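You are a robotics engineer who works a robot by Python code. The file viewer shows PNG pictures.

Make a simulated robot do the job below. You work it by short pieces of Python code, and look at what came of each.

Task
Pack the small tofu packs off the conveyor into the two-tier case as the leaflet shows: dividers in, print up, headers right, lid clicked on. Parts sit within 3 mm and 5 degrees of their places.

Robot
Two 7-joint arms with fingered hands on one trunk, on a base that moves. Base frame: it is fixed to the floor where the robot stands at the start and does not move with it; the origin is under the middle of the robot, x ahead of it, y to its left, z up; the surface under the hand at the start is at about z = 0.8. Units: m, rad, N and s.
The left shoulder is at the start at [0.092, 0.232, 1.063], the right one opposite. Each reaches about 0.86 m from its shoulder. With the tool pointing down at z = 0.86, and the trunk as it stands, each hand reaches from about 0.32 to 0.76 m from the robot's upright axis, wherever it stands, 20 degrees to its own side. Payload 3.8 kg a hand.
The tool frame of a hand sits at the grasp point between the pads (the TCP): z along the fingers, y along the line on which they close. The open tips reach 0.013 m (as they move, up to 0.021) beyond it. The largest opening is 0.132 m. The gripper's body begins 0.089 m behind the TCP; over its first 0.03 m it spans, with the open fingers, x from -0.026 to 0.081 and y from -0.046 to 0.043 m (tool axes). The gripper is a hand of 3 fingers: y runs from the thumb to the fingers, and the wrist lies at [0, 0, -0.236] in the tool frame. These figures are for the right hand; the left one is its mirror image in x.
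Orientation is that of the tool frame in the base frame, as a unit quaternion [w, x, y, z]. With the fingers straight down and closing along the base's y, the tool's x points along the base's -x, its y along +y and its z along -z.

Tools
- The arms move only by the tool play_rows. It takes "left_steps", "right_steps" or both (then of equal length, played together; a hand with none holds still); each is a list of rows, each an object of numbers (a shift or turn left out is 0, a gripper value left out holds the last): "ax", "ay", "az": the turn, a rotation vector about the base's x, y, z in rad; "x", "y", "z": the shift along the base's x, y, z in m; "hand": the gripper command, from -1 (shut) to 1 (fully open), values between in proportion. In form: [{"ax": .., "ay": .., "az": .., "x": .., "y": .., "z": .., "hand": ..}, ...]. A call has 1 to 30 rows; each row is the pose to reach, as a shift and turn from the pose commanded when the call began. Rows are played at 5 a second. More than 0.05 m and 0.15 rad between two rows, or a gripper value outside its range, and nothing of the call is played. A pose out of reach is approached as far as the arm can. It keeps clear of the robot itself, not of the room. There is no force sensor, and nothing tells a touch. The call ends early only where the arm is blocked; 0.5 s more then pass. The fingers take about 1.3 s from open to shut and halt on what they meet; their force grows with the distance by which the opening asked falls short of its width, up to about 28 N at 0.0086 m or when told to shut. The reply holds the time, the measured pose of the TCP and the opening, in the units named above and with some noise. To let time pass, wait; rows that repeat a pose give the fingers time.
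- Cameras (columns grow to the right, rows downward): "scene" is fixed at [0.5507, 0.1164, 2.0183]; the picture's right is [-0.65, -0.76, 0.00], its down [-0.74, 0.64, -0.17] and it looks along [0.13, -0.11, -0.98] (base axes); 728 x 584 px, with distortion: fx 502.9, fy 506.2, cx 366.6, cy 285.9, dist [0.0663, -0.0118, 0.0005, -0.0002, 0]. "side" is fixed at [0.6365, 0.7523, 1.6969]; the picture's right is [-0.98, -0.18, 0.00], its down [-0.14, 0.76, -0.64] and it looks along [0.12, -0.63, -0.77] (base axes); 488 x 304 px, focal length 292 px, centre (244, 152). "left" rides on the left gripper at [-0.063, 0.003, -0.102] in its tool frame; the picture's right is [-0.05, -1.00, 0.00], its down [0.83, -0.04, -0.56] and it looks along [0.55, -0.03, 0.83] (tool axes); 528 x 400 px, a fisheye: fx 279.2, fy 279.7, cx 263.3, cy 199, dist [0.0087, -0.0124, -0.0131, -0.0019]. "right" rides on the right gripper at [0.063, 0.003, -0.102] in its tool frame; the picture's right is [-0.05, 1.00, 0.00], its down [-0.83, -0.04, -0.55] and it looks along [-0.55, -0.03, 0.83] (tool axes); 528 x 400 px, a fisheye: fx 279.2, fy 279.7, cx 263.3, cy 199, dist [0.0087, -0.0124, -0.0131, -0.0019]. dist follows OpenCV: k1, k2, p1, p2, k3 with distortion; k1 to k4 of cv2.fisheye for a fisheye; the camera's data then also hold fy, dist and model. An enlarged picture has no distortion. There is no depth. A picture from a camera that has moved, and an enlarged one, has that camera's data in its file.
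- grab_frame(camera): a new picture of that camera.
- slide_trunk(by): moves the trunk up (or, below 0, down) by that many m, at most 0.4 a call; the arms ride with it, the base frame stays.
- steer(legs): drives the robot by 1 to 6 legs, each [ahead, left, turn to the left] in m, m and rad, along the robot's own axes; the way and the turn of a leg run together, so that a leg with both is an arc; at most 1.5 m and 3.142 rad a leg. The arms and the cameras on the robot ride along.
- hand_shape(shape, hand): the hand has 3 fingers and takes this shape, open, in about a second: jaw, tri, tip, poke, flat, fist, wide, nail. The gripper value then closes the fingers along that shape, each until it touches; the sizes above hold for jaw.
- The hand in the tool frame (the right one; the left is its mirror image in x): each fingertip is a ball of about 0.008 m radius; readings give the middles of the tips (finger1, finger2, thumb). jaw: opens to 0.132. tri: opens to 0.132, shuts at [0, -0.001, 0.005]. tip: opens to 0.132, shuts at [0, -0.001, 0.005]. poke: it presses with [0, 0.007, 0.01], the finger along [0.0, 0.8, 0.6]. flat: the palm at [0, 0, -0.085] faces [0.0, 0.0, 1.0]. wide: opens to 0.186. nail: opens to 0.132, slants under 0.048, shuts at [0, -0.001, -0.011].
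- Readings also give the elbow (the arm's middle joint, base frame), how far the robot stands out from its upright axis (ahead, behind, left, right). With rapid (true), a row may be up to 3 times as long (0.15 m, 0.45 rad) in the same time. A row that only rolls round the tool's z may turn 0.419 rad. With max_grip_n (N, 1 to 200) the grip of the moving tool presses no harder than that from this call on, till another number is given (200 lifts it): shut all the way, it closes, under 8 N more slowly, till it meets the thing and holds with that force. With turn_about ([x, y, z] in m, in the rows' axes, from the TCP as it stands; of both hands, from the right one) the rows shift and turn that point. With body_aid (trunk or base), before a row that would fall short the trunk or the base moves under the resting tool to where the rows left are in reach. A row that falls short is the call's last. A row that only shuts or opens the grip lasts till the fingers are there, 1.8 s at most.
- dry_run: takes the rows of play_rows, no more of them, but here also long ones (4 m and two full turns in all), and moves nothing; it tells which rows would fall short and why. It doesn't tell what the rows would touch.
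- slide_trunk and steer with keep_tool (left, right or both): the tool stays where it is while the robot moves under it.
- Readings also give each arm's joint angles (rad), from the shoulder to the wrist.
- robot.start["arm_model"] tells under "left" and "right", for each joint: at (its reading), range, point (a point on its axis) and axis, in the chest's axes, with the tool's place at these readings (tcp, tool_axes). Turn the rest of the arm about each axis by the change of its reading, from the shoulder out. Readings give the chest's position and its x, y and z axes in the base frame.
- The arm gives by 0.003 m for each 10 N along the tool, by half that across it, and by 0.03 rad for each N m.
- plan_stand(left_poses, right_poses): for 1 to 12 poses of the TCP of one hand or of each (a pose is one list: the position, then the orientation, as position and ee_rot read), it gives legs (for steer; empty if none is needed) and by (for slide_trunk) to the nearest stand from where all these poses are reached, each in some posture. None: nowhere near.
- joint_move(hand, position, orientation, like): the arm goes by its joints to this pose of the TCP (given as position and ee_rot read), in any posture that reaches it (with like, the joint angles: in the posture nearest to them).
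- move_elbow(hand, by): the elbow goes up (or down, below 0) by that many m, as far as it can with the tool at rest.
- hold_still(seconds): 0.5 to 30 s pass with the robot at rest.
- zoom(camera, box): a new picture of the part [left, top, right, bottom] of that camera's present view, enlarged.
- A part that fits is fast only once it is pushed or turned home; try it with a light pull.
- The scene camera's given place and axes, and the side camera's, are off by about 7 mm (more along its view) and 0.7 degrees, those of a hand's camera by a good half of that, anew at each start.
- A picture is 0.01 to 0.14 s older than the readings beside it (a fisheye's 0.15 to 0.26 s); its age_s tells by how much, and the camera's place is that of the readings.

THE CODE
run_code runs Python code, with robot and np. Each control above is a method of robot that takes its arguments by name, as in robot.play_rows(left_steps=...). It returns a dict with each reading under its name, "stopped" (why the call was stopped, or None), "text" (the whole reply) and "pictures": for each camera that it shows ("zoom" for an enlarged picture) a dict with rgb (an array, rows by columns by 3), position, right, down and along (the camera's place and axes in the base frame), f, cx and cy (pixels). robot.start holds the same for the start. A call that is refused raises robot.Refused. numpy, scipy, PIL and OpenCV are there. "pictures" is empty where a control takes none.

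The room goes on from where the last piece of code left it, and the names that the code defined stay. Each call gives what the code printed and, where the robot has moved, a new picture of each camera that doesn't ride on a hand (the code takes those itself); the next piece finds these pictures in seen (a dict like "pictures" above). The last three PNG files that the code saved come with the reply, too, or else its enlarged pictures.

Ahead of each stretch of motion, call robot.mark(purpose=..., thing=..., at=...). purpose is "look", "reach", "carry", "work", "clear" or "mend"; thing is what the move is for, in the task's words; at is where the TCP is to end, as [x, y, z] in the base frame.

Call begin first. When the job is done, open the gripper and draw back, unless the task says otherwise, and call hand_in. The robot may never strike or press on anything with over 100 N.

Request:
begin()

```text
The code runs in /workdir/runs/start0.
t: 0.0
left_position: [0.4777, 0.1219, 1.1046]
left_ee_rot: [0.0, -0.002, 1.0, 0.0]
left_gripper_width: 0.1319
left_shape: jaw
left_fingertips: [[-0.0115, 0.0744, 0.005], [0.0115, 0.0735, 0.0048], [0.0001, -0.0748, 0.0045]]
left_joint angles: [2.417, 1.023, -1.114, 1.532, -1.134, 2.011, -0.374]
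left_elbow: [0.3569, 0.3565, 1.2009]
right_position: [0.4529, -0.2286, 1.0966]
right_ee_rot: [0.0, 0.0, 1.0, 0.0]
right_gripper_width: 0.1318
right_shape: jaw
right_fingertips: [[0.0118, 0.0745, 0.0049], [-0.0113, 0.0734, 0.0047], [0.0, -0.075, 0.0032]]
right_joint angles: [2.391, 1.347, -1.147, 1.717, 2.066, -2.011, -0.518]
right_elbow: [0.3001, -0.4464, 1.1937]
trunk travel left (down, up): [-0.35, 0.132]
robot x, y, heading: [-0.0003, -0.0015, -0.004]
stands out: [0.565, 0.28, 0.43, 0.514]
chest position: [0.0462, -0.0005, 1.0484]
chest axes: [[0.874, 0.0, -0.4859], [0.0, 1.0, 0.0], [0.4859, 0.0, 0.874]]
at 0 s; pictures: scene, side
```

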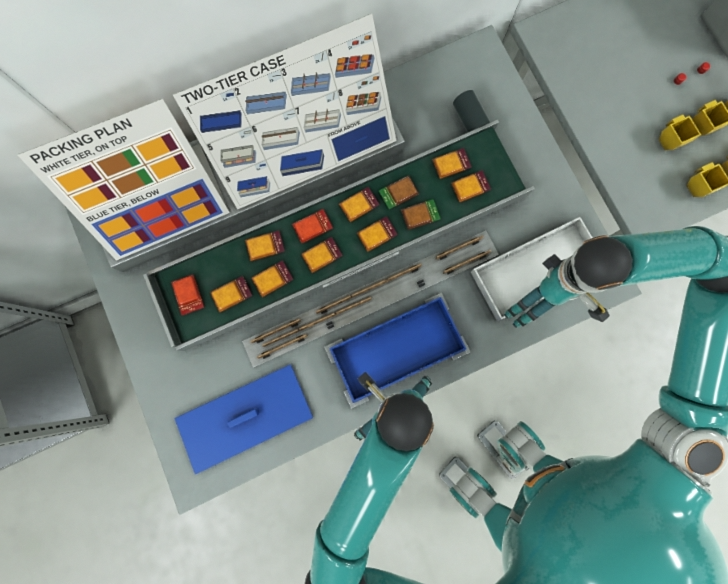

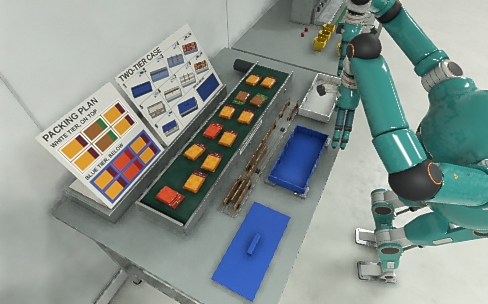

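```python
from PIL import Image
import cv2
def save(rgb,name):
    Image.fromarray(rgb).save(name)
r=robot.zoom(camera="scene",box=[170,5,410,215]); print(r['text']); save(r['pictures']['zoom']['rgb'],'a.png')
print({k:v for k,v in r['pictures']['zoom'].items() if k!='rgb'}, r['pictures']['zoom']['rgb'].shape)
r=robot.zoom(camera="scene",box=[15,90,235,270]); save(r['pictures']['zoom']['rgb'],'b.png')
print(robot.start.keys()); print(robot.start['arm_model'])
```

```text
2.84 times; it has an f, cx and cy of its own
{'position': array([0.5507, 0.1164, 2.0183]), 'right': array([-0.6543, -0.7562,  0.    ]), 'down': array([-0.7447,  0.6443, -0.1741]), 'along': array([ 0.1316, -0.1139, -0.9847]), 'f': 1429.8, 'cx': 578.8, 'cy': 779.2, 'age_s': 0.029} (581, 728, 3)
dict_keys(['stopped', 'text', 't', 'left_position', 'left_ee_rot', 'left_gripper_width', 'left_shape', 'left_fingertips', 'left_joint angles', 'left_elbow', 'right_position', 'right_ee_rot', 'right_gripper_width', 'right_shape', 'right_fingertips', 'right_joint angles', 'right_elbow', 'trunk travel left (down, up)', 'robot x, y, heading', 'stands out', 'chest position', 'chest axes', 'pictures', 'arm_model'])
{'left': {'at': [2.41658, 1.02294, -1.11387, 1.53292, -1.13499, 2.00992, -0.37298], 'range': [[-1.15192, 2.96706], [-0.40143, 2.56563], [-2.56563, 2.56563], [0.03491, 2.51327], [-2.86234, 2.86234], [-2.00713, 2.00713], [-3.00197, 3.00197]], 'point': [[0.02, 0.1739, 0.0], [0.0335, 0.2324, 0.0341], [0.0816, 0.2774, 0.1048], [0.1957, 0.3572, 0.2849], [0.2182, 0.2917, 0.3567], [0.2348, 0.1212, 0.4645], [0.2616, 0.1212, 0.4164]], 'axis': [[0.0, -0.9553, -0.2955], [-0.7485, -0.196, 0.6335], [-0.4973, -0.4661, -0.7317], [0.8652, -0.2048, -0.4576], [-0.0822, 0.8424, -0.5325], [0.8136, 0.3653, 0.4524], [-0.4861, 0.0003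, 0.8739]], 'slides': [False, False, False, False, False, False, False], 'tcp': [0.3497, 0.1211, 0.2579], 'tool_axes': [[-0.8739, -0.001, -0.4861], [-0.0007, 1.0, -0.0007], [0.4861, -0.0003, -0.8739]]}, 'right': {'at': [2.39145, 1.34792, -1.1472, 1.71671, 2.0663, -2.0101, -0.51889], 'range': [[-1.15192, 2.96706], [-0.40143, 2.56563], [-2.56563, 2.56563], [0.03491, 2.51327], [-2.86234, 2.86234], [-2.00713, 2.00713], [-3.00197, 3.00197]], 'point': [[0.02, -0.1739, 0.0], [0.0339, -0.2325, 0.0337], [0.0668, -0.3021, 0.0923], [0.1507, -0.4441, 0.2491], [0.1794, -0.3874, 0.3259], [0.217, -0.2284, 0.4453], [0.2437, -0.2283, 0.3972]], 'axis': [[0.0, -0.9553, 0.2955], [0.7316, -0.2015, -0.6513], [0.3405, -0.7197, 0.6051], [-0.9097, -0.0894, 0.4056], [0.1857, 0.7859, 0.5899], [0.7593, -0.4958, 0.4215], [0.4855, 0.0004, -0.8742]], 'slides': [False, False, False, False, False, False, False], 'tcp': [0.3317, -0.2283, 0.2387], 'tool_axes': [[-0.8742, -0.0002, -0.4855], [-0.0003, 1.0, 0.0002], [0.4855, 0.0004, -0.8742]]}}
at 0 s; pictures: a.png, b.png
```

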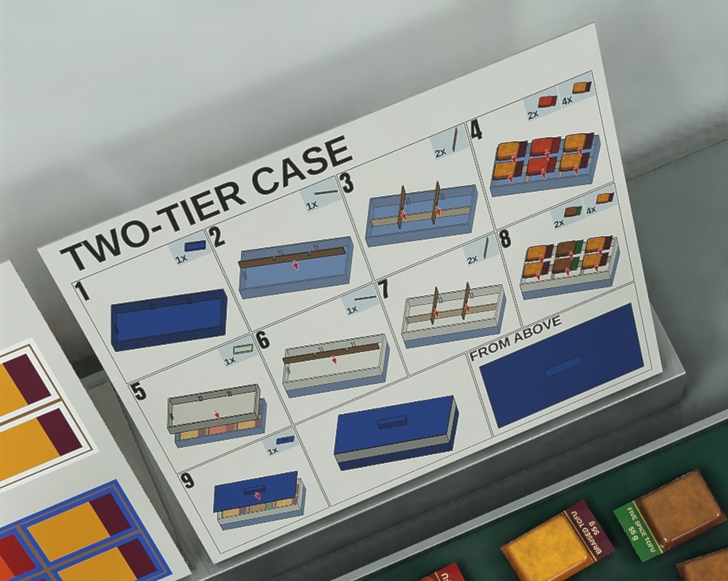

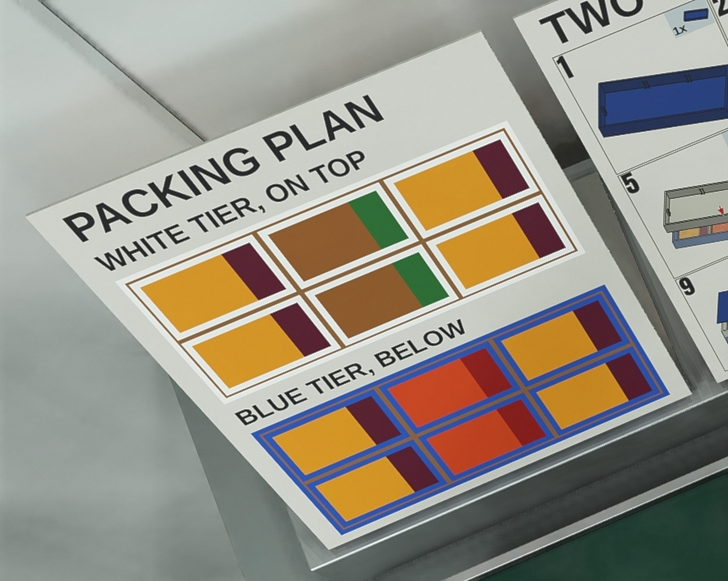

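```python
def Z(cam,box,name):
    r=robot.zoom(camera=cam,box=box); p=r['pictures']['zoom']; save(p['rgb'],name); return p
p=Z('scene',[235,50,335,130],'a.png')
p=Z('scene',[235,220,415,365],'b.png')
p=Z('scene',[380,205,600,350],'c.png')
```

```text
at 0 s; pictures: a.png, b.png, c.png
```

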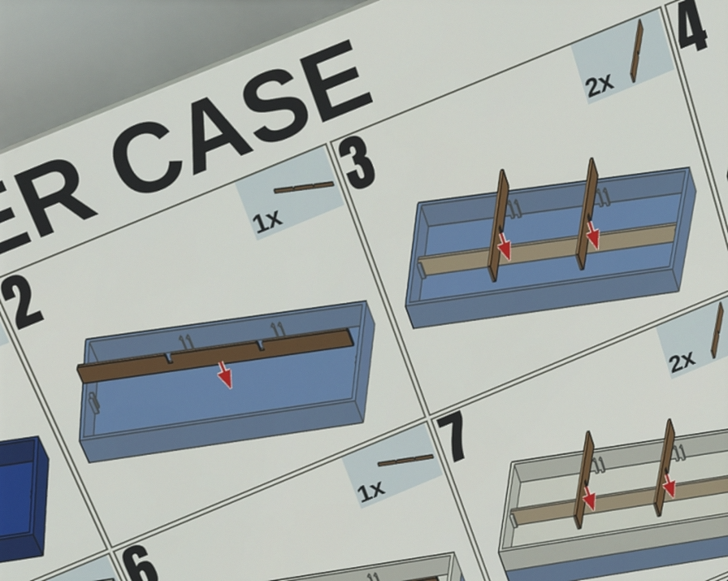

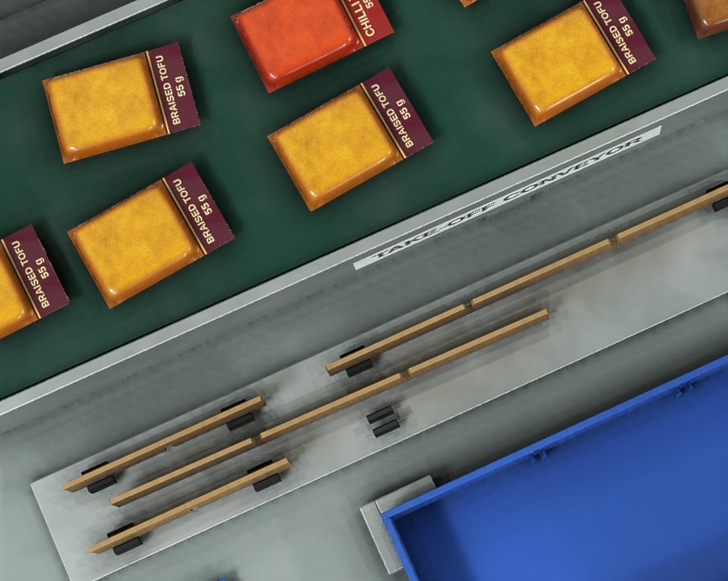

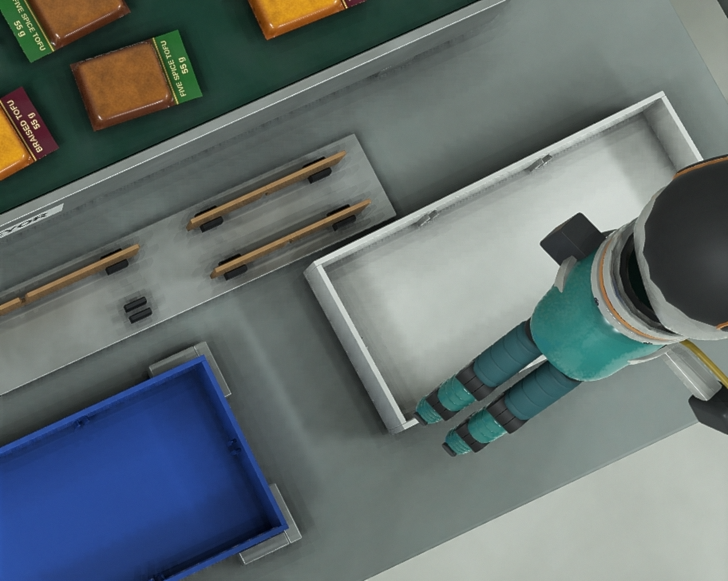

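```python
p=Z('scene',[240,285,360,375],'a.png')
p=Z('side',[205,90,315,225],'b.png')
p=Z('side',[215,150,275,220],'c.png')
```

```text
at 0 s; pictures: a.png, b.png, c.png
```

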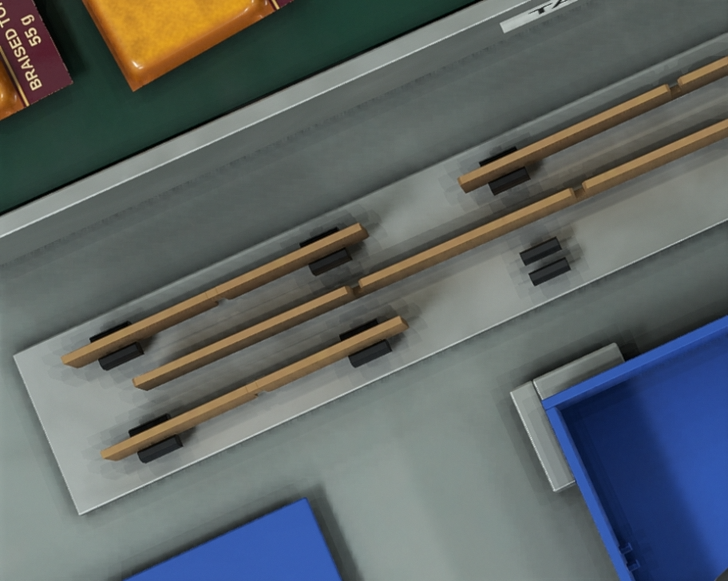

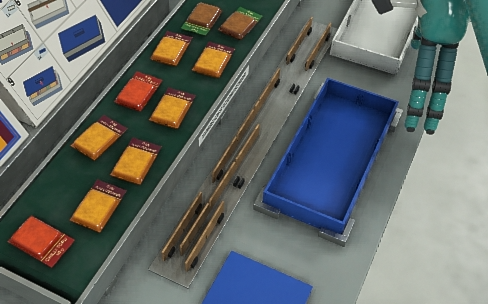

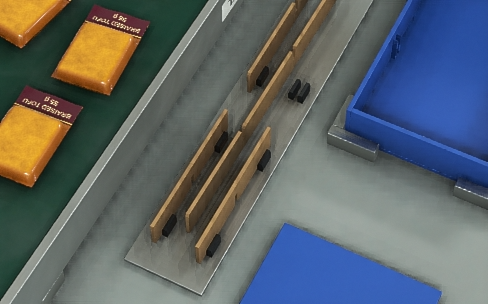

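```python
from scipy.spatial.transform import Rotation as Rot
def camR(p): return np.array([p['right'],p['down'],p['along']],float)
def proj(p,P):
    P=np.atleast_2d(np.array(P,float)); X=(P-np.array(p['position']))@camR(p).T
    x=X[:,0]/X[:,2]; y=X[:,1]/X[:,2]
    fx=p['f']; fy=p.get('fy',fx); d=p.get('dist',None)
    if d is not None:
        if 'fish' in str(p.get('model','')):
            r=np.hypot(X[:,0],X[:,1]); th=np.arctan2(r,X[:,2]); td=th*(1+d[0]*th**2+d[1]*th**4+d[2]*th**6+d[3]*th**8)
            x=X[:,0]/np.maximum(r,1e-12)*td; y=X[:,1]/np.maximum(r,1e-12)*td
        else:
            r2=x*x+y*y; k=1+d[0]*r2+d[1]*r2**2+d[4]*r2**3
            x,y=x*k+2*d[2]*x*y+d[3]*(r2+2*x*x), y*k+d[2]*(r2+2*y*y)+2*d[3]*x*y
    return np.c_[fx*x+p['cx'],fy*y+p['cy']]
def ray(p,uv):
    uv=np.atleast_2d(np.array(uv,float)); fx=p['f']; fy=p.get('fy',fx); d=p.get('dist',None)
    K=np.array([[fx,0,p['cx']],[0,fy,p['cy']],[0,0,1]],float)
    if d is None: xy=np.c_[(uv[:,0]-p['cx'])/fx,(uv[:,1]-p['cy'])/fy]
    elif 'fish' in str(p.get('model','')): xy=cv2.fisheye.undistortPoints(uv.reshape(-1,1,2),K,np.array(d,float)).reshape(-1,2)
    else: xy=cv2.undistortPoints(uv.reshape(-1,1,2),K,np.array(d,float)).reshape(-1,2)
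    D=np.c_[xy,np.ones(len(xy))]@camR(p); return D/np.linalg.norm(D,axis=1)[:,None]
def onz(p,uv,z):
    D=ray(p,uv); o=np.array(p['position'],float); t=(z-o[2])/D[:,2]; return o+D*t[:,None]
def tri(obs):
    A=np.zeros((3,3)); b=np.zeros(3); L=[]
    for p,uv in obs:
        d=ray(p,uv)[0]; o=np.array(p['position'],float); M=np.eye(3)-np.outer(d,d); A+=M; b+=M@o; L.append((M,o))
    X=np.linalg.solve(A,b); return X,[float(np.linalg.norm(M@(X-o))) for M,o in L]
def ortho(ps,z,x0,x1,y0,y1,res=0.001,grid=0.05):
    # picture: up = +x, left = +y
    if isinstance(ps,dict): ps=[ps]
    xs=np.arange(x1,x0,-res); ys=np.arange(y1,y0,-res)
    X,Y=np.meshgrid(xs,ys,indexing='ij'); P=np.c_[X.ravel(),Y.ravel(),np.full(X.size,z)]
    out=np.zeros(X.shape+(3,),np.uint8); best=np.zeros(X.shape)
    for p in ps:
        uv=proj(p,P).astype(np.float32); h,w=p['rgb'].shape[:2]
        u=uv[:,0].reshape(X.shape); v=uv[:,1].reshape(X.shape)
        im=cv2.remap(p['rgb'],u,v,cv2.INTER_CUBIC)
        m=np.minimum(np.minimum(u,w-1-u),np.minimum(v,h-1-v))
        m[(((P-np.array(p['position']))@np.array(p['along']))<0).reshape(X.shape)]=-1
        s=m>best; out[s]=im[s]; best[s]=m[s]
    if grid:
        for gx in np.arange(np.ceil(x0/grid)*grid,x1,grid):
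            r=int(round((x1-gx)/res)); cv2.line(out,(0,r),(8,r),(255,255,0),1); cv2.putText(out,'%.2f'%gx,(10,r+4),0,0.35,(255,255,0),1)
        for gy in np.arange(np.ceil(y0/grid)*grid,y1,grid):
            c=int(round((y1-gy)/res)); cv2.line(out,(c,0),(c,8),(255,255,0),1); cv2.putText(out,'%.2f'%gy,(c-14,20),0,0.35,(255,255,0),1)
    return out
np.set_printoptions(precision=4,suppress=True,linewidth=160)
S0=robot.start['pictures']['scene']; D0=robot.start['pictures']['side']
print({k:v for k,v in S0.items() if k!='rgb'}); print({k:v for k,v in D0.items() if k!='rgb'})
def tiles(cam,x0,x1,y0,y1,w,h,ov=0.85):
    out=[]
    for u in np.arange(x0,x1,w*ov):
        for v in np.arange(y0,y1,h*ov):
            H,W=(584,728) if cam=='scene' else (304,488)
            uu=min(u,W-w); vv=min(v,H-h)
            out.append(robot.zoom(camera=cam,box=[int(uu),int(vv),int(uu+w),int(vv+h)])['pictures']['zoom'])
    return out
T0=tiles('scene',130,620,90,500,150,120)
print(len(T0))
save(ortho(T0,0.80,0.25,1.0,-0.55,0.7,0.001),'a.png')
L0=robot.grab_frame(camera='left')['pictures']['left']; R0=robot.grab_frame(camera='right')['pictures']['right']
print({k:v for k,v in L0.items() if k!='rgb'})
save(L0['rgb'],'b.png'); save(R0['rgb'],'c.png')
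```

```text
{'position': array([0.5507, 0.1164, 2.0183]), 'right': array([-0.6543, -0.7562,  0.    ]), 'down': array([-0.7447,  0.6443, -0.1741]), 'along': array([ 0.1316, -0.1139, -0.9847]), 'f': 502.9, 'cx': 366.6, 'cy': 285.9, 'fy': 506.2, 'dist': array([ 0.0663, -0.0118,  0.0005, -0.0002,  0.    ]), 'model': 'radial', 'age_s': 0.029}
{'position': array([0.6365, 0.7523, 1.6969]), 'right': array([-0.9834, -0.1812,  0.    ]), 'down': array([-0.1395,  0.7573, -0.638 ]), 'along': array([ 0.1156, -0.6275, -0.77  ]), 'f': 291.6, 'cx': 244.0, 'cy': 152.0, 'age_s': 0.042}
20
{'position': array([0.5424, 0.1229, 1.2069]), 'right': array([ 0.0519, -0.9987,  0.001 ]), 'down': array([-0.8311, -0.0427,  0.5545]), 'along': array([-0.5537, -0.0295, -0.8321]), 'f': 279.2, 'cx': 263.3, 'cy': 199.0, 'fy': 279.7, 'dist': array([ 0.0087, -0.0124, -0.0131, -0.0019]), 'model': 'fisheye', 'age_s': 0.216}
at 0 s; pictures: a.png, b.png, c.png
```

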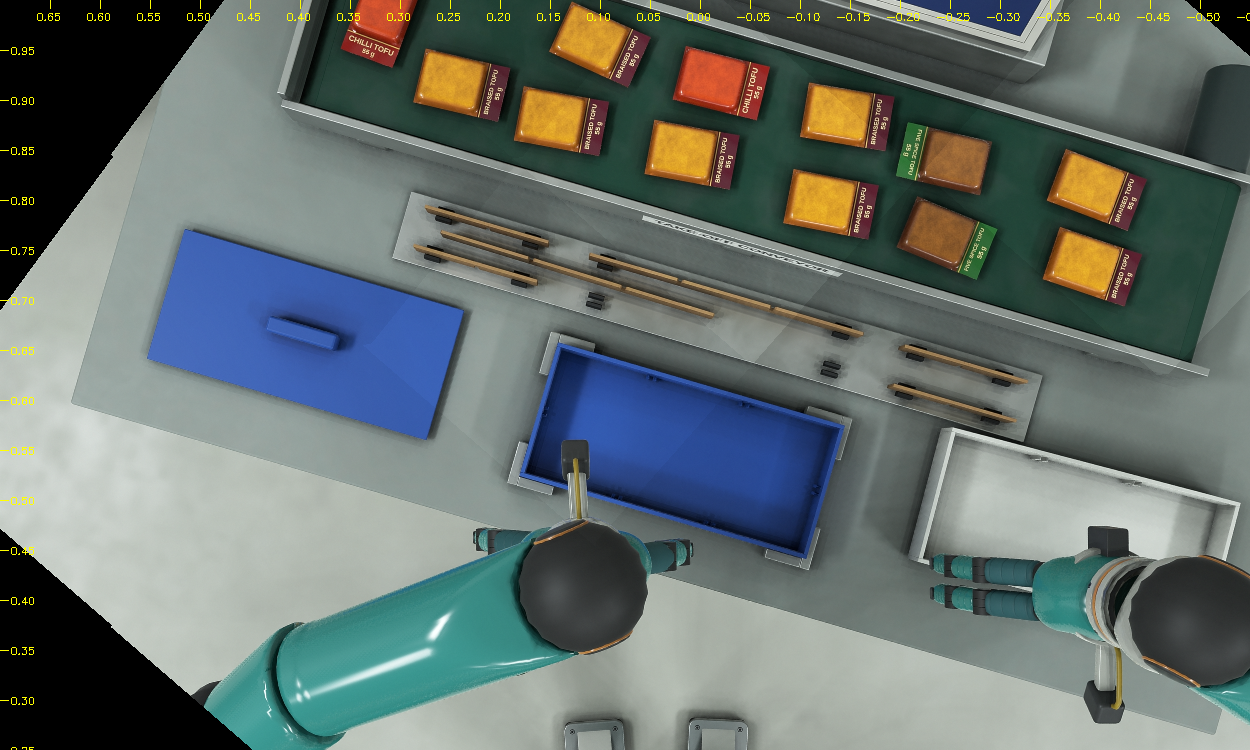

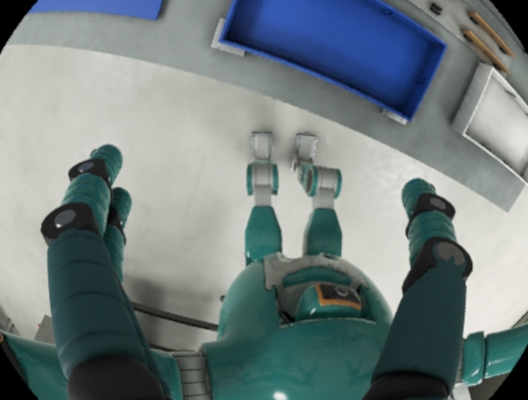

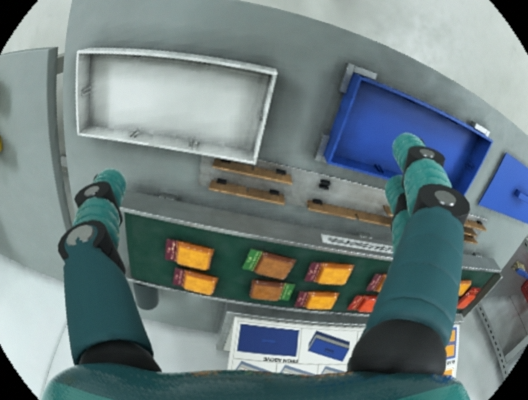

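```python
pa=Z('right',[65,35,290,190],'a.png'); print({k:v for k,v in pa.items() if k!='rgb'})
pb=Z('right',[195,145,345,235],'b.png')
pc=Z('left',[320,0,470,130],'c.png')
```

```text
{'position': array([ 0.3891, -0.2243,  1.1992]), 'right': array([0.0513, 0.9987, 0.0006]), 'down': array([ 0.8313, -0.043 ,  0.5543]), 'along': array([ 0.5536, -0.0279, -0.8323]), 'f': 460.7, 'cx': 477.8, 'cy': 468.5, 'age_s': 0.194}
at 0 s; pictures: a.png, b.png, c.png
```

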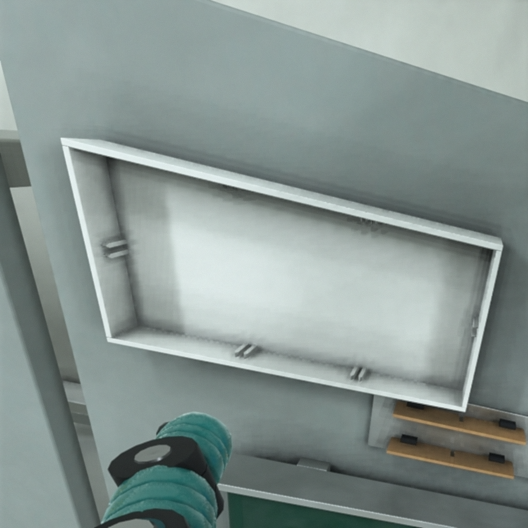

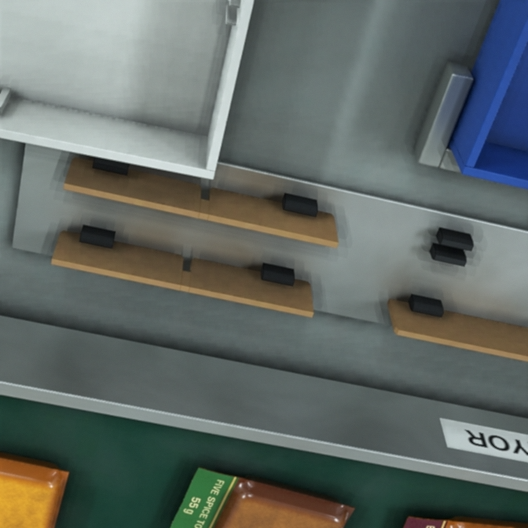

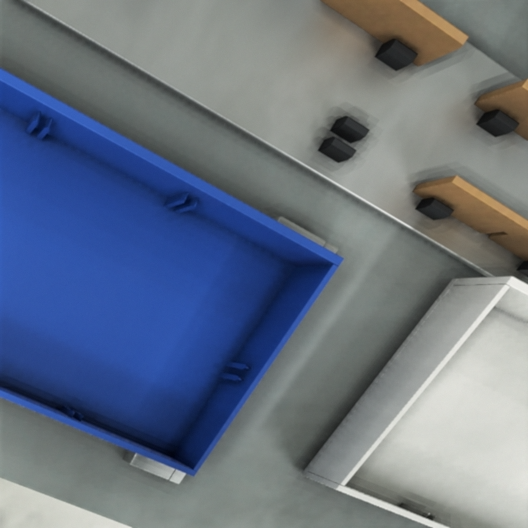

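```python
pa=Z('scene',[320,285,476,410],'a.png')
pb=Z('side',[260,115,340,200],'b.png')
pc=Z('side',[200,195,300,300],'c.png')
```

```text
at 0 s; pictures: a.png, b.png, c.png
```

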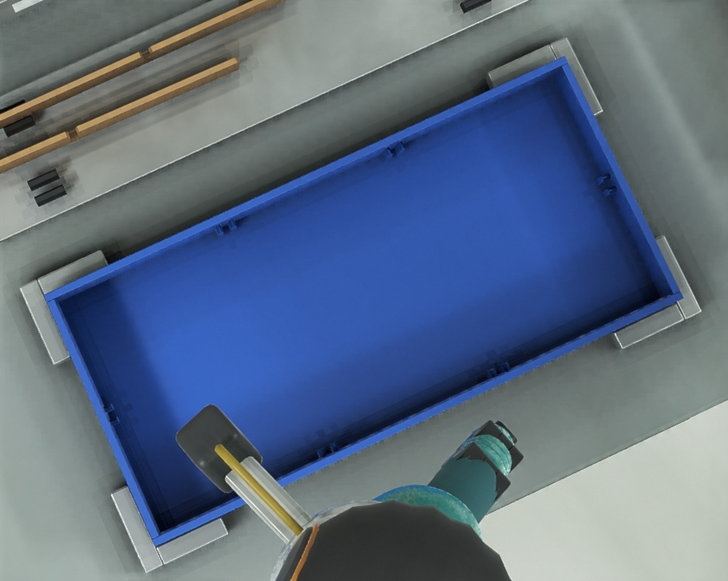

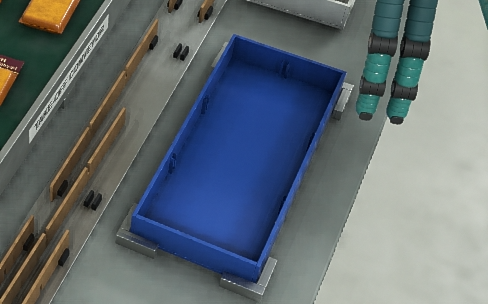

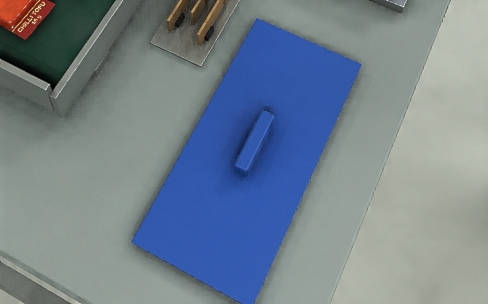

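```python
p=Z('scene',[200,100,320,196],'a.png')
p=Z('scene',[300,30,400,125],'b.png')
p=Z('side',[150,140,230,215],'c.png')
```

```text
at 0 s; pictures: a.png, b.png, c.png
```

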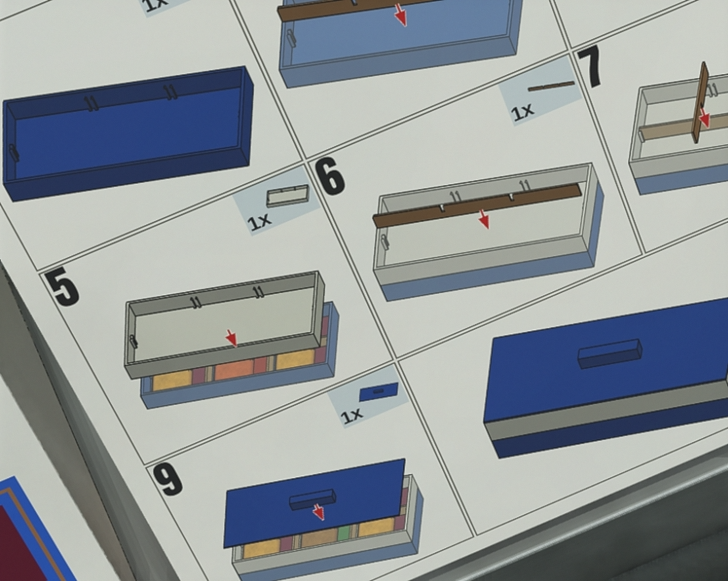

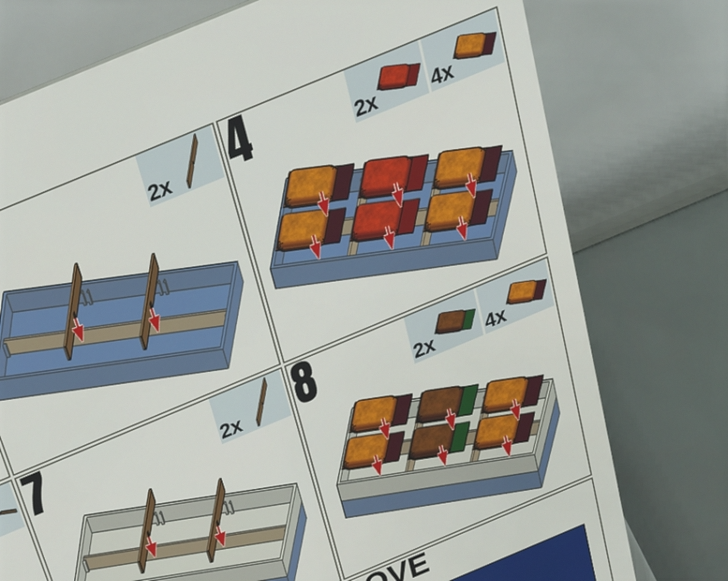

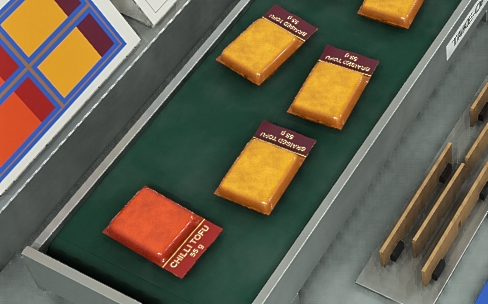

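```python
for i in range(5):
    r=robot.grab_frame(camera='right'); p=r['pictures']['right']
    print(p['position'],p['along'],p['right'],r.keys() if i==0 else '')
print(r['text'])
r=robot.dry_run(right_steps=[{'z':0.01}]); print(r['text'])
print([m for m in dir(robot) if not m.startswith('_')])
```

```text
[ 0.3891 -0.2243  1.1992] [ 0.5536 -0.0279 -0.8323] [0.0513 0.9987 0.0006] dict_keys(['stopped', 'text', 'taken', 'pictures'])
[ 0.3891 -0.2243  1.1992] [ 0.5536 -0.0279 -0.8323] [0.0513 0.9987 0.0006] 
[ 0.3891 -0.2243  1.1992] [ 0.5536 -0.0279 -0.8323] [0.0513 0.9987 0.0006] 
[ 0.3891 -0.2243  1.1992] [ 0.5536 -0.0279 -0.8323] [0.0513 0.9987 0.0006] 
[ 0.3891 -0.2243  1.1992] [ 0.5536 -0.0279 -0.8323] [0.0513 0.9987 0.0006] 
taken
every row is in reach
right fingertips at the last pose, as now bent (base frame): [[0.441, -0.154, 1.102], [0.465, -0.154, 1.102], [0.453, -0.303, 1.102]]
['Refused', 'start']
at 0 s; pictures: scene, side
```

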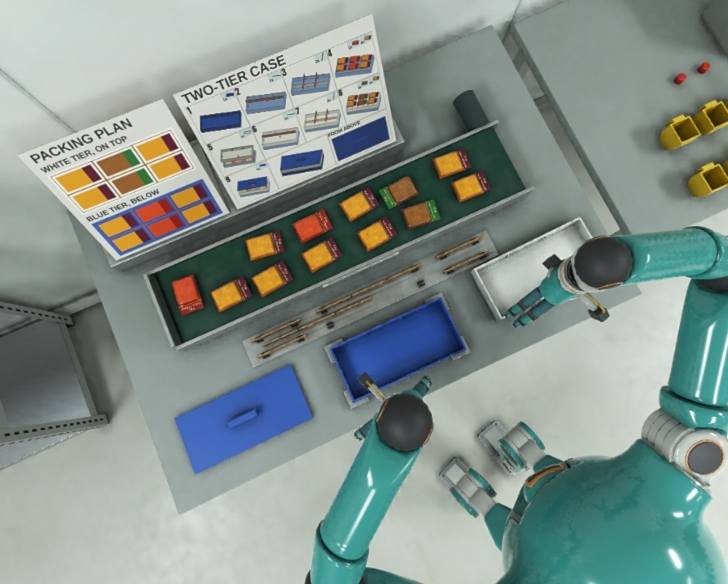

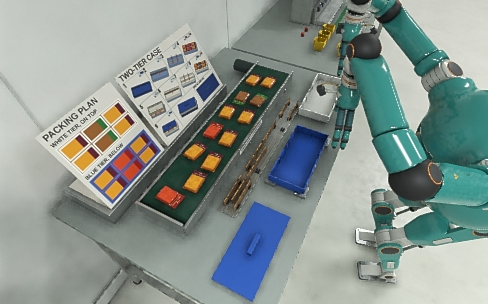

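```python
def Zq(cam,box): return robot.zoom(camera=cam,box=box)['pictures']['zoom']
sA=Zq('scene',[320,285,476,410]); dA=Zq('side',[260,115,340,200]); lA=Zq('left',[320,0,470,130]); rA=Zq('right',[65,35,290,190]); sB=Zq('scene',[380,205,600,350])
print('blue FR',tri([(sA,(566,57)),(dA,(235,34))]),tri([(sA,(566,57)),(lA,(343,259))]))
print('blue NR',tri([(sA,(683,297)),(dA,(347,71))]),tri([(sA,(683,297)),(lA,(194,475))]))
print('blue NL',tri([(sA,(155,546)),(dA,(260,266))]))
print('blue FL',tri([(sA,(45,295)),(dA,(131,216))]))
print('white FL',tri([(sB,(314,263)),(lA,(512,276))]),tri([(rA,(466,410)),(lA,(512,276))]))
print('white NL',tri([(rA,(503,247)),(lA,(339,489))]))
rB=Z('right',[320,55,500,200],'a.png'); lB=Z('left',[205,0,330,80],'b.png'); dB=Z('side',[290,60,350,130],'c.png')
```

```text
blue FR (array([ 0.5733, -0.1372,  0.8343]), [0.0004565010118021567, 0.00045650101180216157]) (array([ 0.5739, -0.1335,  0.8507]), [0.0013048525777843716, 0.0013048525777843744])
blue NR (array([ 0.4454, -0.0994,  0.836 ]), [0.00048344373326936766, 0.00048344373326947515]) (array([ 0.447 , -0.0981,  0.8451]), [0.001331619289433188, 0.001331619289433172])
blue NL (array([0.5273, 0.1788, 0.8365]), [0.001941986145309587, 0.0019419861453096557])
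blue FL (array([0.6571, 0.1408, 0.8335]), [0.002660511999250975, 0.002660511999250759])
white FL (array([ 0.5716, -0.2365,  0.8506]), [0.0009033879436921618, 0.0009033879436919484]) (array([ 0.5705, -0.2447,  0.8397]), [0.0033733518983332534, 0.0033733518983330366])
white NL (array([ 0.4416, -0.2097,  0.8434]), [0.0018626574901407964, 0.0018626574901407721])
at 0 s; pictures: a.png, b.png, c.png
```

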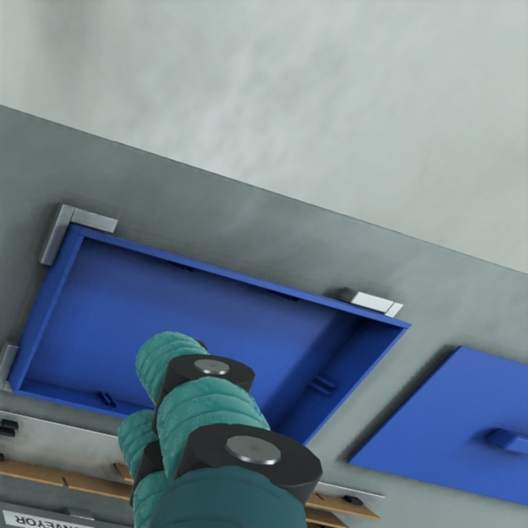

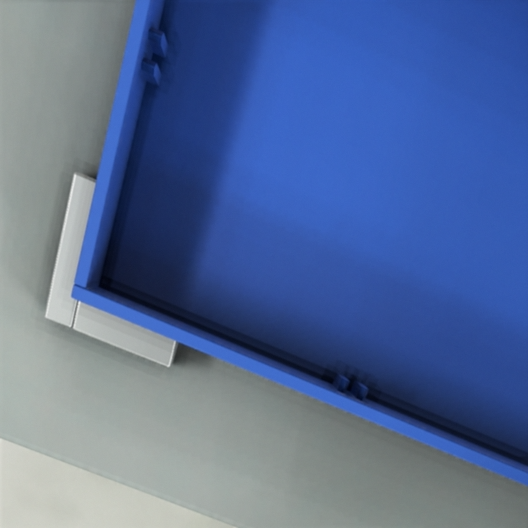

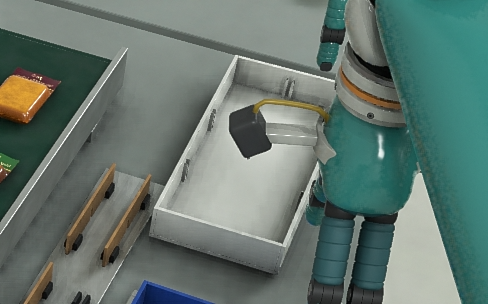

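```python
def q2R(q): return Rot.from_quat([q[1],q[2],q[3],q[0]]).as_matrix()
def R2q(R):
    q=Rot.from_matrix(R).as_quat(); return [q[3],q[0],q[1],q[2]]
ST=robot.start
def tips(st,h):
    return np.array(st[h+'_position'])+np.array(st[h+'_fingertips'])@q2R(st[h+'_ee_rot']).T
FULL={'scene':S0,'side':D0}
SIZE={'scene':(728,584),'side':(488,304),'left':(528,400),'right':(528,400)}
def look(cam,P,k=6.0):
    W,H=SIZE[cam]
    base=FULL[cam] if cam in FULL else robot.grab_frame(camera=cam)['pictures'][cam]
    u,v=proj(base,P)[0]; w=W/k; h=H/k
    if cam not in FULL: w=h=W/k
    if not(0<u<W and 0<v<H): return None
    l=np.clip(u-w/2,0,W-w); t=np.clip(v-h/2,0,H-h)
    p=Zq(cam,[float(l),float(t),float(l+w),float(t+h)]); p['cam']=cam; return p
def crop(p,P,half=50,mag=2,marks=None,label=''):
    u,v=proj(p,P)[0]; u0=int(round(u))-half; v0=int(round(v))-half
    M=np.array([[mag,0,-u0*mag+(mag-1)/2],[0,mag,-v0*mag+(mag-1)/2]],float)
    im=cv2.warpAffine(p['rgb'],M,(2*half*mag,2*half*mag),flags=cv2.INTER_CUBIC)
    if marks is not None:
        for m in proj(p,marks):
            x,y=(m[0]-u0)*mag+(mag-1)/2,(m[1]-v0)*mag+(mag-1)/2
            cv2.circle(im,(int(round(x*8)),int(round(y*8))),8,(255,0,0),-1,cv2.LINE_AA,3)
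    cv2.putText(im,label,(3,12),0,0.4,(255,255,0),1); cv2.rectangle(im,(0,0),(im.shape[1]-1,im.shape[0]-1),(0,0,0),1)
    return im,(u0,v0,mag)
def montage(ims,n):
    h,w=ims[0].shape[:2]; rows=(len(ims)+n-1)//n; out=np.zeros((rows*h,n*w,3),np.uint8)
    for i,im in enumerate(ims): out[i//n*h:(i//n+1)*h,i%n*w:(i%n+1)*w]=im
    return out
ims=[];CR=[]
for cam in ['scene','side']:
    for h in ['left','right']:
        T=tips(ST,h)
        for P in [T[:2].mean(0),T[2]]:
            p=look(cam,P); im,c=crop(p,P,80,2,T,cam+' '+h); ims.append(im); CR.append((p,c))
save(montage(ims,4),'a.png')
```

```text
at 0 s; pictures: a.png
```

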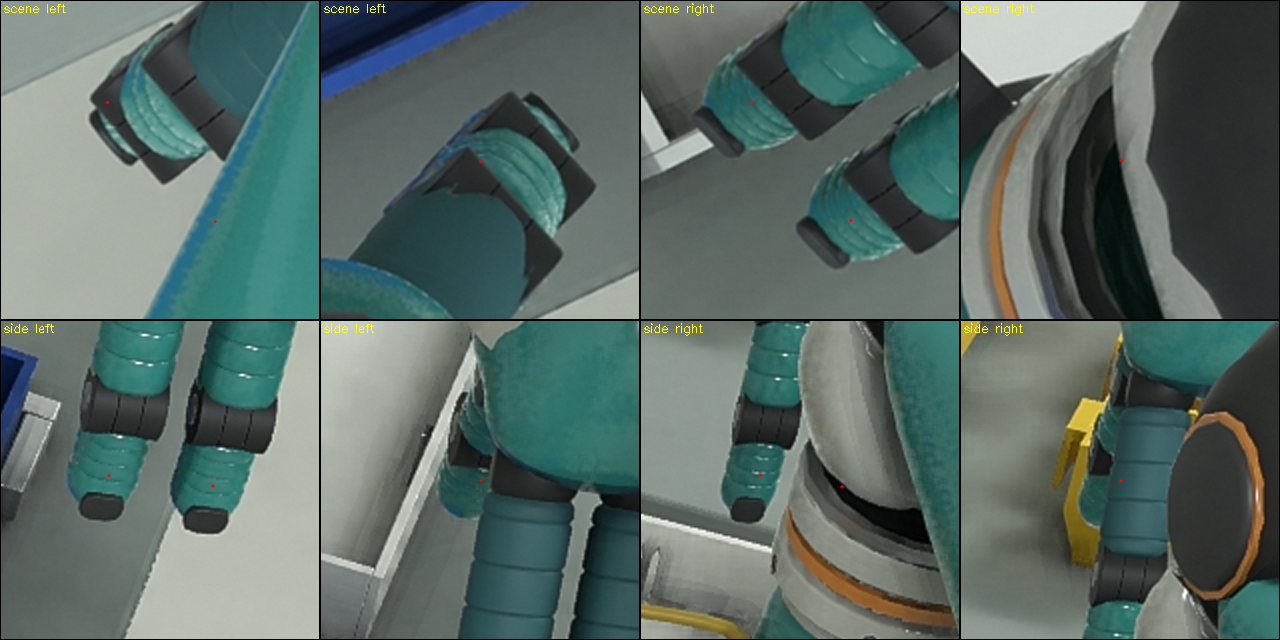

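```python
from scipy.optimize import least_squares
for p,c in [(sA,'scene'),(sB,'scene'),(dA,'side'),(dB,'side'),(lA,'left'),(lB,'left'),(rA,'right'),(rB,'right'),(S0,'scene'),(D0,'side'),(L0,'left'),(R0,'right')]+[(t,'scene') for t in T0]: p['cam']=c
CAL={c:np.zeros(6) for c in SIZE}
def corr(p,d=None):
    d=CAL[p['cam']] if d is None else d
    R=camR(p); R2=Rot.from_rotvec(d[3:]).as_matrix()@R
    q=dict(p); q['position']=np.array(p['position'])+R.T@d[:3]; q['right'],q['down'],q['along']=R2; return q
OBS=[] # name, pic, uv, sigma px
def ob(n,p,uv,s=1.5): OBS.append((n,{k:v for k,v in p.items() if k!='rgb'},np.array(uv,float),s))
for n,l in {'bFR':[(sA,(566,57)),(dA,(235,34)),(lA,(343,259)),(rB,(17,394))],
 'bNR':[(sA,(683,297)),(dA,(347,71)),(lA,(194,475)),(rB,(71,224))],
 'bNL':[(sA,(155,546)),(dA,(260,266)),(lB,(72,297)),(rB,(411,325))],
 'bFL':[(sA,(45,295)),(dA,(131,216))],
 'wFL':[(sB,(314,263)),(lA,(512,276)),(rA,(466,410)),(dB,(155,208))],
 'wNL':[(rA,(503,247)),(lA,(339,489)),(dB,(287,247))],
 'wFR':[(sB,(663,92)),(rA,(107,343)),(dB,(235,55))]}.items():
    for p,uv in l: ob(n,p,uv)
FIX={}
def unc(i,xy,n=4,size=320):
    p,(u0,v0,mag)=CR[i]; return p,((xy[0]-i%n*size-(mag-1)/2)/mag+u0,(xy[1]-i//n*size-(mag-1)/2)/mag+v0)
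TR=tips(ST,'right'); TL=tips(ST,'left')
for i,xy,T in [(2,(745,108),TR),(2,(849,218),TR),(4,(103,487),TL),(4,(208,499),TL),(6,(749,498),TR)]:
    p,uv=unc(i,xy); k=np.argmin(np.linalg.norm(proj(p,T)-uv,axis=1)); n='tip%d'%len(FIX); FIX[n]=T[k]; ob(n,p,uv,3)
def BA(verbose=True):
    names=sorted({o[0] for o in OBS if o[0] not in FIX}); cams=list(SIZE)
    X0=[tri([(corr(o[1]),o[2]) for o in OBS if o[0]==n])[0] for n in names]
    def f(x):
        d={c:x[6*i:6*i+6] for i,c in enumerate(cams)}; X=dict(zip(names,x[24:].reshape(-1,3))); X.update(FIX)
        r=[((proj(corr(p,d[p['cam']]),X[n])[0]-uv)/s) for n,p,uv,s in OBS]
        for c in cams:
            k=1 if c in('scene','side') else 0.55
            r.append(d[c]/(k*np.array([.004,.004,.007,.007,.007,.007])))
        return np.concatenate(r)
    s=least_squares(f,np.r_[np.concatenate([CAL[c] for c in cams]),np.ravel(X0)],x_scale=0.001)
    for i,c in enumerate(cams): CAL[c]=s.x[6*i:6*i+6]
    X=dict(zip(names,s.x[24:].reshape(-1,3)))
    if verbose:
        for c in cams: print(c,CAL[c])
        for i,o in enumerate(OBS): print(o[0],o[1]['cam'],np.round(s.fun[2*i:2*i+2]*o[3],1),end='; ')
        print()
        for n in names: print(n,X[n])
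    return X
X=BA()
for a,b in [('bFR','bNR'),('bFL','bNL'),('bFL','bFR'),('bNL','bNR'),('wFL','wNL'),('wFL','wFR')]:
    d=X[a]-X[b]; print(a,b,np.linalg.norm(d),np.degrees(np.arctan2(d[1],d[0])))
```

```text
scene [-0.0022 -0.0003 -0.0023 -0.0024 -0.0028 -0.0072]
side [-0.0003  0.0002 -0.0013 -0.0042 -0.0016 -0.0005]
left [0.0002 0.0003 0.0038 0.0001 0.0007 0.0003]
right [ 0.0016  0.0023 -0.0009  0.0019 -0.0026 -0.0013]
bFR scene [-1.6  1.9]; bFR side [ 0.  -1.1]; bFR left [ 0.9 -0.1]; bFR right [-2.1 -0.8]; bNR scene [ 3.5 -0.6]; bNR side [-0.8  3.1]; bNR left [-0.7 -0.7]; bNR right [2.2 2.1]; bNL scene [-0.9 -0.9]; bNL side [-0.1 -0.2]; bNL left [0.1 0.3]; bNL right [ 0.4 -1. ]; bFL scene [-0.5 -0.7]; bFL side [1.6 0.4]; wFL scene [-0.   0.4]; wFL left [-0.3  0.1]; wFL right [-0.7  1.2]; wFL side [0.2 0.1]; wNL right [ 0.1 -0.7]; wNL left [-0.4  0.1]; wNL side [-1.3 -1.1]; wFR scene [-0.1 -0.5]; wFR right [ 0.3 -0.1]; wFR side [ 0.6 -0. ]; tip0 scene [ 0.4 -1.3]; tip1 scene [-1.9  2.2]; tip2 side [-0.5  0.9]; tip3 side [-1.1 -0.1]; tip4 side [ 1.5 -3.4]; 
bFL [0.6572 0.1387 0.8378]
bFR [ 0.573  -0.1361  0.8443]
bNL [0.5289 0.1776 0.8423]
bNR [ 0.4444 -0.1023  0.8348]
wFL [ 0.5704 -0.2416  0.842 ]
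wFR [ 0.4957 -0.5207  0.8416]
wNL [ 0.4418 -0.2063  0.8444]
bFR bNR 0.1333312704918628 -14.731367708518913
bFL bNL 0.13418692363446064 -16.861611833217484
bFL bFR 0.28749923314758147 72.96589477856024
bNL bNR 0.2924638306032326 73.20624756986417
wFL wNL 0.13335404966977293 -15.33579860476257
wFL wFR 0.28894899299129817 75.00723379750693
at 0 s; pictures: none, as the robot has not moved
```

```python
ims=[];CR=[]
for n in ['bFR','bNR','bNL','bFL']:
    for cam in ['scene','side','left','right']:
        p=look(cam,X[n])
        if p is None: ims.append(np.zeros((240,240,3),np.uint8)); CR.append(None); continue
        im,c=crop(corr(p),X[n],40,3,X[n],cam+' '+n); ims.append(im); CR.append((p,c))
save(montage(ims,4),'a.png')
```

```text
at 0 s; pictures: a.png
```

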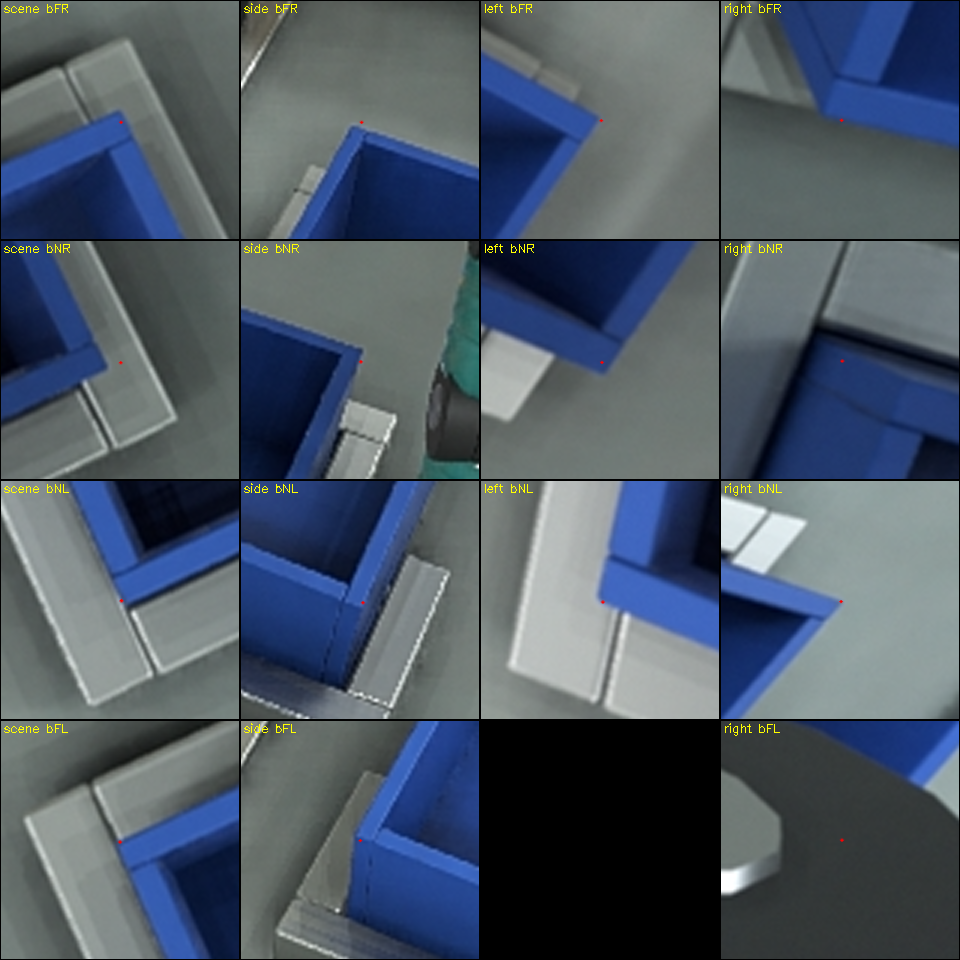

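```python
from scipy.ndimage import map_coordinates, gaussian_filter1d
FE={'blue':lambda c:c[...,2]-0.5*(c[...,0]+c[...,1]),'lum':lambda c:c.mean(-1),'brown':lambda c:c[...,0]-c[...,2],'red':lambda c:c[...,0]-c[...,1]*0.8}
def profile(p,P,T,out,srch,alen=0.004):
    # p corrected zoom; P point, T unit tangent, out: a 3D direction that marks the + side
    a,b,c,o=proj(p,[P-T*alen,P+T*alen,P,P+np.array(out)*0.001]); t=(b-a); L=np.linalg.norm(t); t/=L; n=np.array([-t[1],t[0]])
    if n@(o-c)<0: n=-n
    ppm=p['f']/((P-p['position'])@p['along'])
    S=max(srch*ppm,3)+3; s=np.arange(-S,S+.01,0.25); k=np.linspace(-L/2,L/2,max(5,int(L)))
    G=c+s[:,None,None]*n+k[None,:,None]*t
    h,w=p['rgb'].shape[:2]
    if G[...,0].min()<0 or G[...,1].min()<0 or G[...,0].max()>w-1 or G[...,1].max()>h-1: return None
    col=np.stack([map_coordinates(p['rgb'][...,i].astype(float),[G[...,1],G[...,0]],order=1) for i in range(3)],-1).mean(1)
    return s,col,c,n,ppm
def edge(p,P,T,out,feat,sign,srch=0.0015,thr=4,alen=0.004):
    pr=profile(corr(p),np.array(P,float),np.array(T,float),out,srch,alen)
    if pr is None: return None
    s,col,c,n,ppm=pr; g=sign*gaussian_filter1d(FE[feat](col),4,order=1,mode='nearest')*4
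    g[:8]=0; g[-8:]=0; i=int(np.argmax(g))
    if g[i]<thr or i<=8 or i>=len(s)-9: return None
    d=0.5*(g[i-1]-g[i+1])/(g[i-1]-2*g[i]+g[i+1]); return c+(s[i]+d*0.25)*n,g[i]
def rect(m):
    cx,cy,z,yaw,L,W=m[:6]; a=np.array([np.cos(yaw),np.sin(yaw),0]); l=np.array([-np.sin(yaw),np.cos(yaw),0]); c=np.array([cx,cy,z])
    return {'FL':c+a*W/2+l*L/2,'FR':c+a*W/2-l*L/2,'NR':c-a*W/2-l*L/2,'NL':c-a*W/2+l*L/2},a,l
def slim(p): return {k:v for k,v in p.items() if k!='rgb'}
def sides(m):
    C,a,l=rect(m); return {'F':(C['FL'],C['FR'],a),'R':(C['FR'],C['NR'],-l),'N':(C['NR'],C['NL'],-a),'L':(C['NL'],C['FL'],l)}
def campos(cam): return corr(dict(FULL[cam] if cam in FULL else robot.grab_frame(camera=cam)['pictures'][cam],cam=cam))['position']
def rim_obs(name,m,feat,cams,srch=0.0015,thr=4,only=None):
    out=[]
    for cam in cams:
        o=campos(cam)
        for k,(A,B,n) in sides(m).items():
            if only and k not in only: continue
            if (o-A)@n>0.002: continue   # outer wall visible: not a silhouette
            T=(B-A)/np.linalg.norm(B-A)
            for t in (np.linspace(.06,.94,7) if k in 'FN' else np.linspace(.1,.9,4)):
                P=A+(B-A)*t; p=look(cam,P,6 if cam in FULL else 4)
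                if p is None: continue
                e=edge(p,P,T,n,feat,-1,srch,thr)
                if e is not None: out.append((name,k,slim(p),e[0],e[1]))
    return out
def line_res(q,A,B,uv):
    # metric distance between ray and line
    d=ray(q,uv)[0]; n=np.cross(d,B-A); n/=np.linalg.norm(n); return (A-q['position'])@n
OBS=[o for o in OBS if not o[0].startswith('b')]
for i,xy,n in [(0,(120,111),'bFR'),(1,(356,126),'bFR'),(2,(599,120),'bFR'),(3,(825,112),'bFR'),(4,(107,369),'bNR'),(5,(362,349),'bNR'),(6,(606,374),'bNR'),(8,(125,605),'bNL'),(9,(362,603),'bNL'),(10,(600,597),'bNL'),(11,(841,602),'bNL'),(12,(119,843),'bFL'),(13,(356,838),'bFL')]:
    p,uv=unc(i,xy,4,240); ob(n,p,uv,0.8 if p['cam'] in FULL else 1.5)
X=BA()
for a,b in [('bFR','bNR'),('bFL','bNL'),('bFL','bFR'),('bNL','bNR'),('wFL','wNL'),('wFL','wFR')]:
    d=X[a]-X[b]; print(a,b,np.linalg.norm(d),np.degrees(np.arctan2(d[1],d[0])))
```

```text
scene [-0.0016 -0.0007 -0.0018 -0.0025 -0.0025 -0.0098]
side [-0.0011  0.001  -0.0015 -0.005  -0.0022  0.0002]
left [ 0.0004  0.0001  0.0038  0.0006 -0.0002  0.0014]
right [ 0.0007  0.0022 -0.0009  0.003  -0.0031 -0.001 ]
wFL scene [-0.2 -0.4]; wFL left [-0.2  0.7]; wFL right [-0.2  1.1]; wFL side [-0.   0.4]; wNL right [ 0.1 -0.7]; wNL left [-0.3  0.4]; wNL side [-1.7 -0.9]; wFR scene [-0.3 -1. ]; wFR right [ 0.6 -0.4]; wFR side [ 1.3 -0.2]; tip0 scene [ 0.5 -1.9]; tip1 scene [-1.7  1.6]; tip2 side [-0.2  1.1]; tip3 side [-0.8  0.1]; tip4 side [ 1.6 -2.6]; bFR scene [0.3 0.4]; bFR side [-0.1  0.2]; bFR left [ 0.1 -0.9]; bFR right [-0.2  0.5]; bNR scene [0.1 0.2]; bNR side [ 0.1 -0. ]; bNR left [ 0.2 -0.5]; bNL scene [-0.1 -0.2]; bNL side [-0.2  0. ]; bNL left [0.1 0.4]; bNL right [ 0.3 -0.4]; bFL scene [-0.1 -0.2]; bFL side [0.3 0.1]; 
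bFL [0.6579 0.1384 0.8382]
bFR [ 0.574  -0.1377  0.8417]
bNL [0.529  0.1775 0.8422]
bNR [ 0.4458 -0.0986  0.8432]
wFL [ 0.5706 -0.2419  0.8421]
wFR [ 0.4952 -0.5192  0.844 ]
wNL [ 0.4421 -0.2071  0.8443]
bFR bNR 0.1340447518724534 -16.940457593087388
bFL bNL 0.13471024728584768 -16.854818480582043
bFL bFR 0.2885924180431554 73.10067301397034
bNL bNR 0.28837260086336125 73.22278398775543
wFL wNL 0.13322413991770032 -15.141536803474674
wFL wFR 0.28740292553088487 74.78465534943538
at 0 s; pictures: none, as the robot has not moved
```

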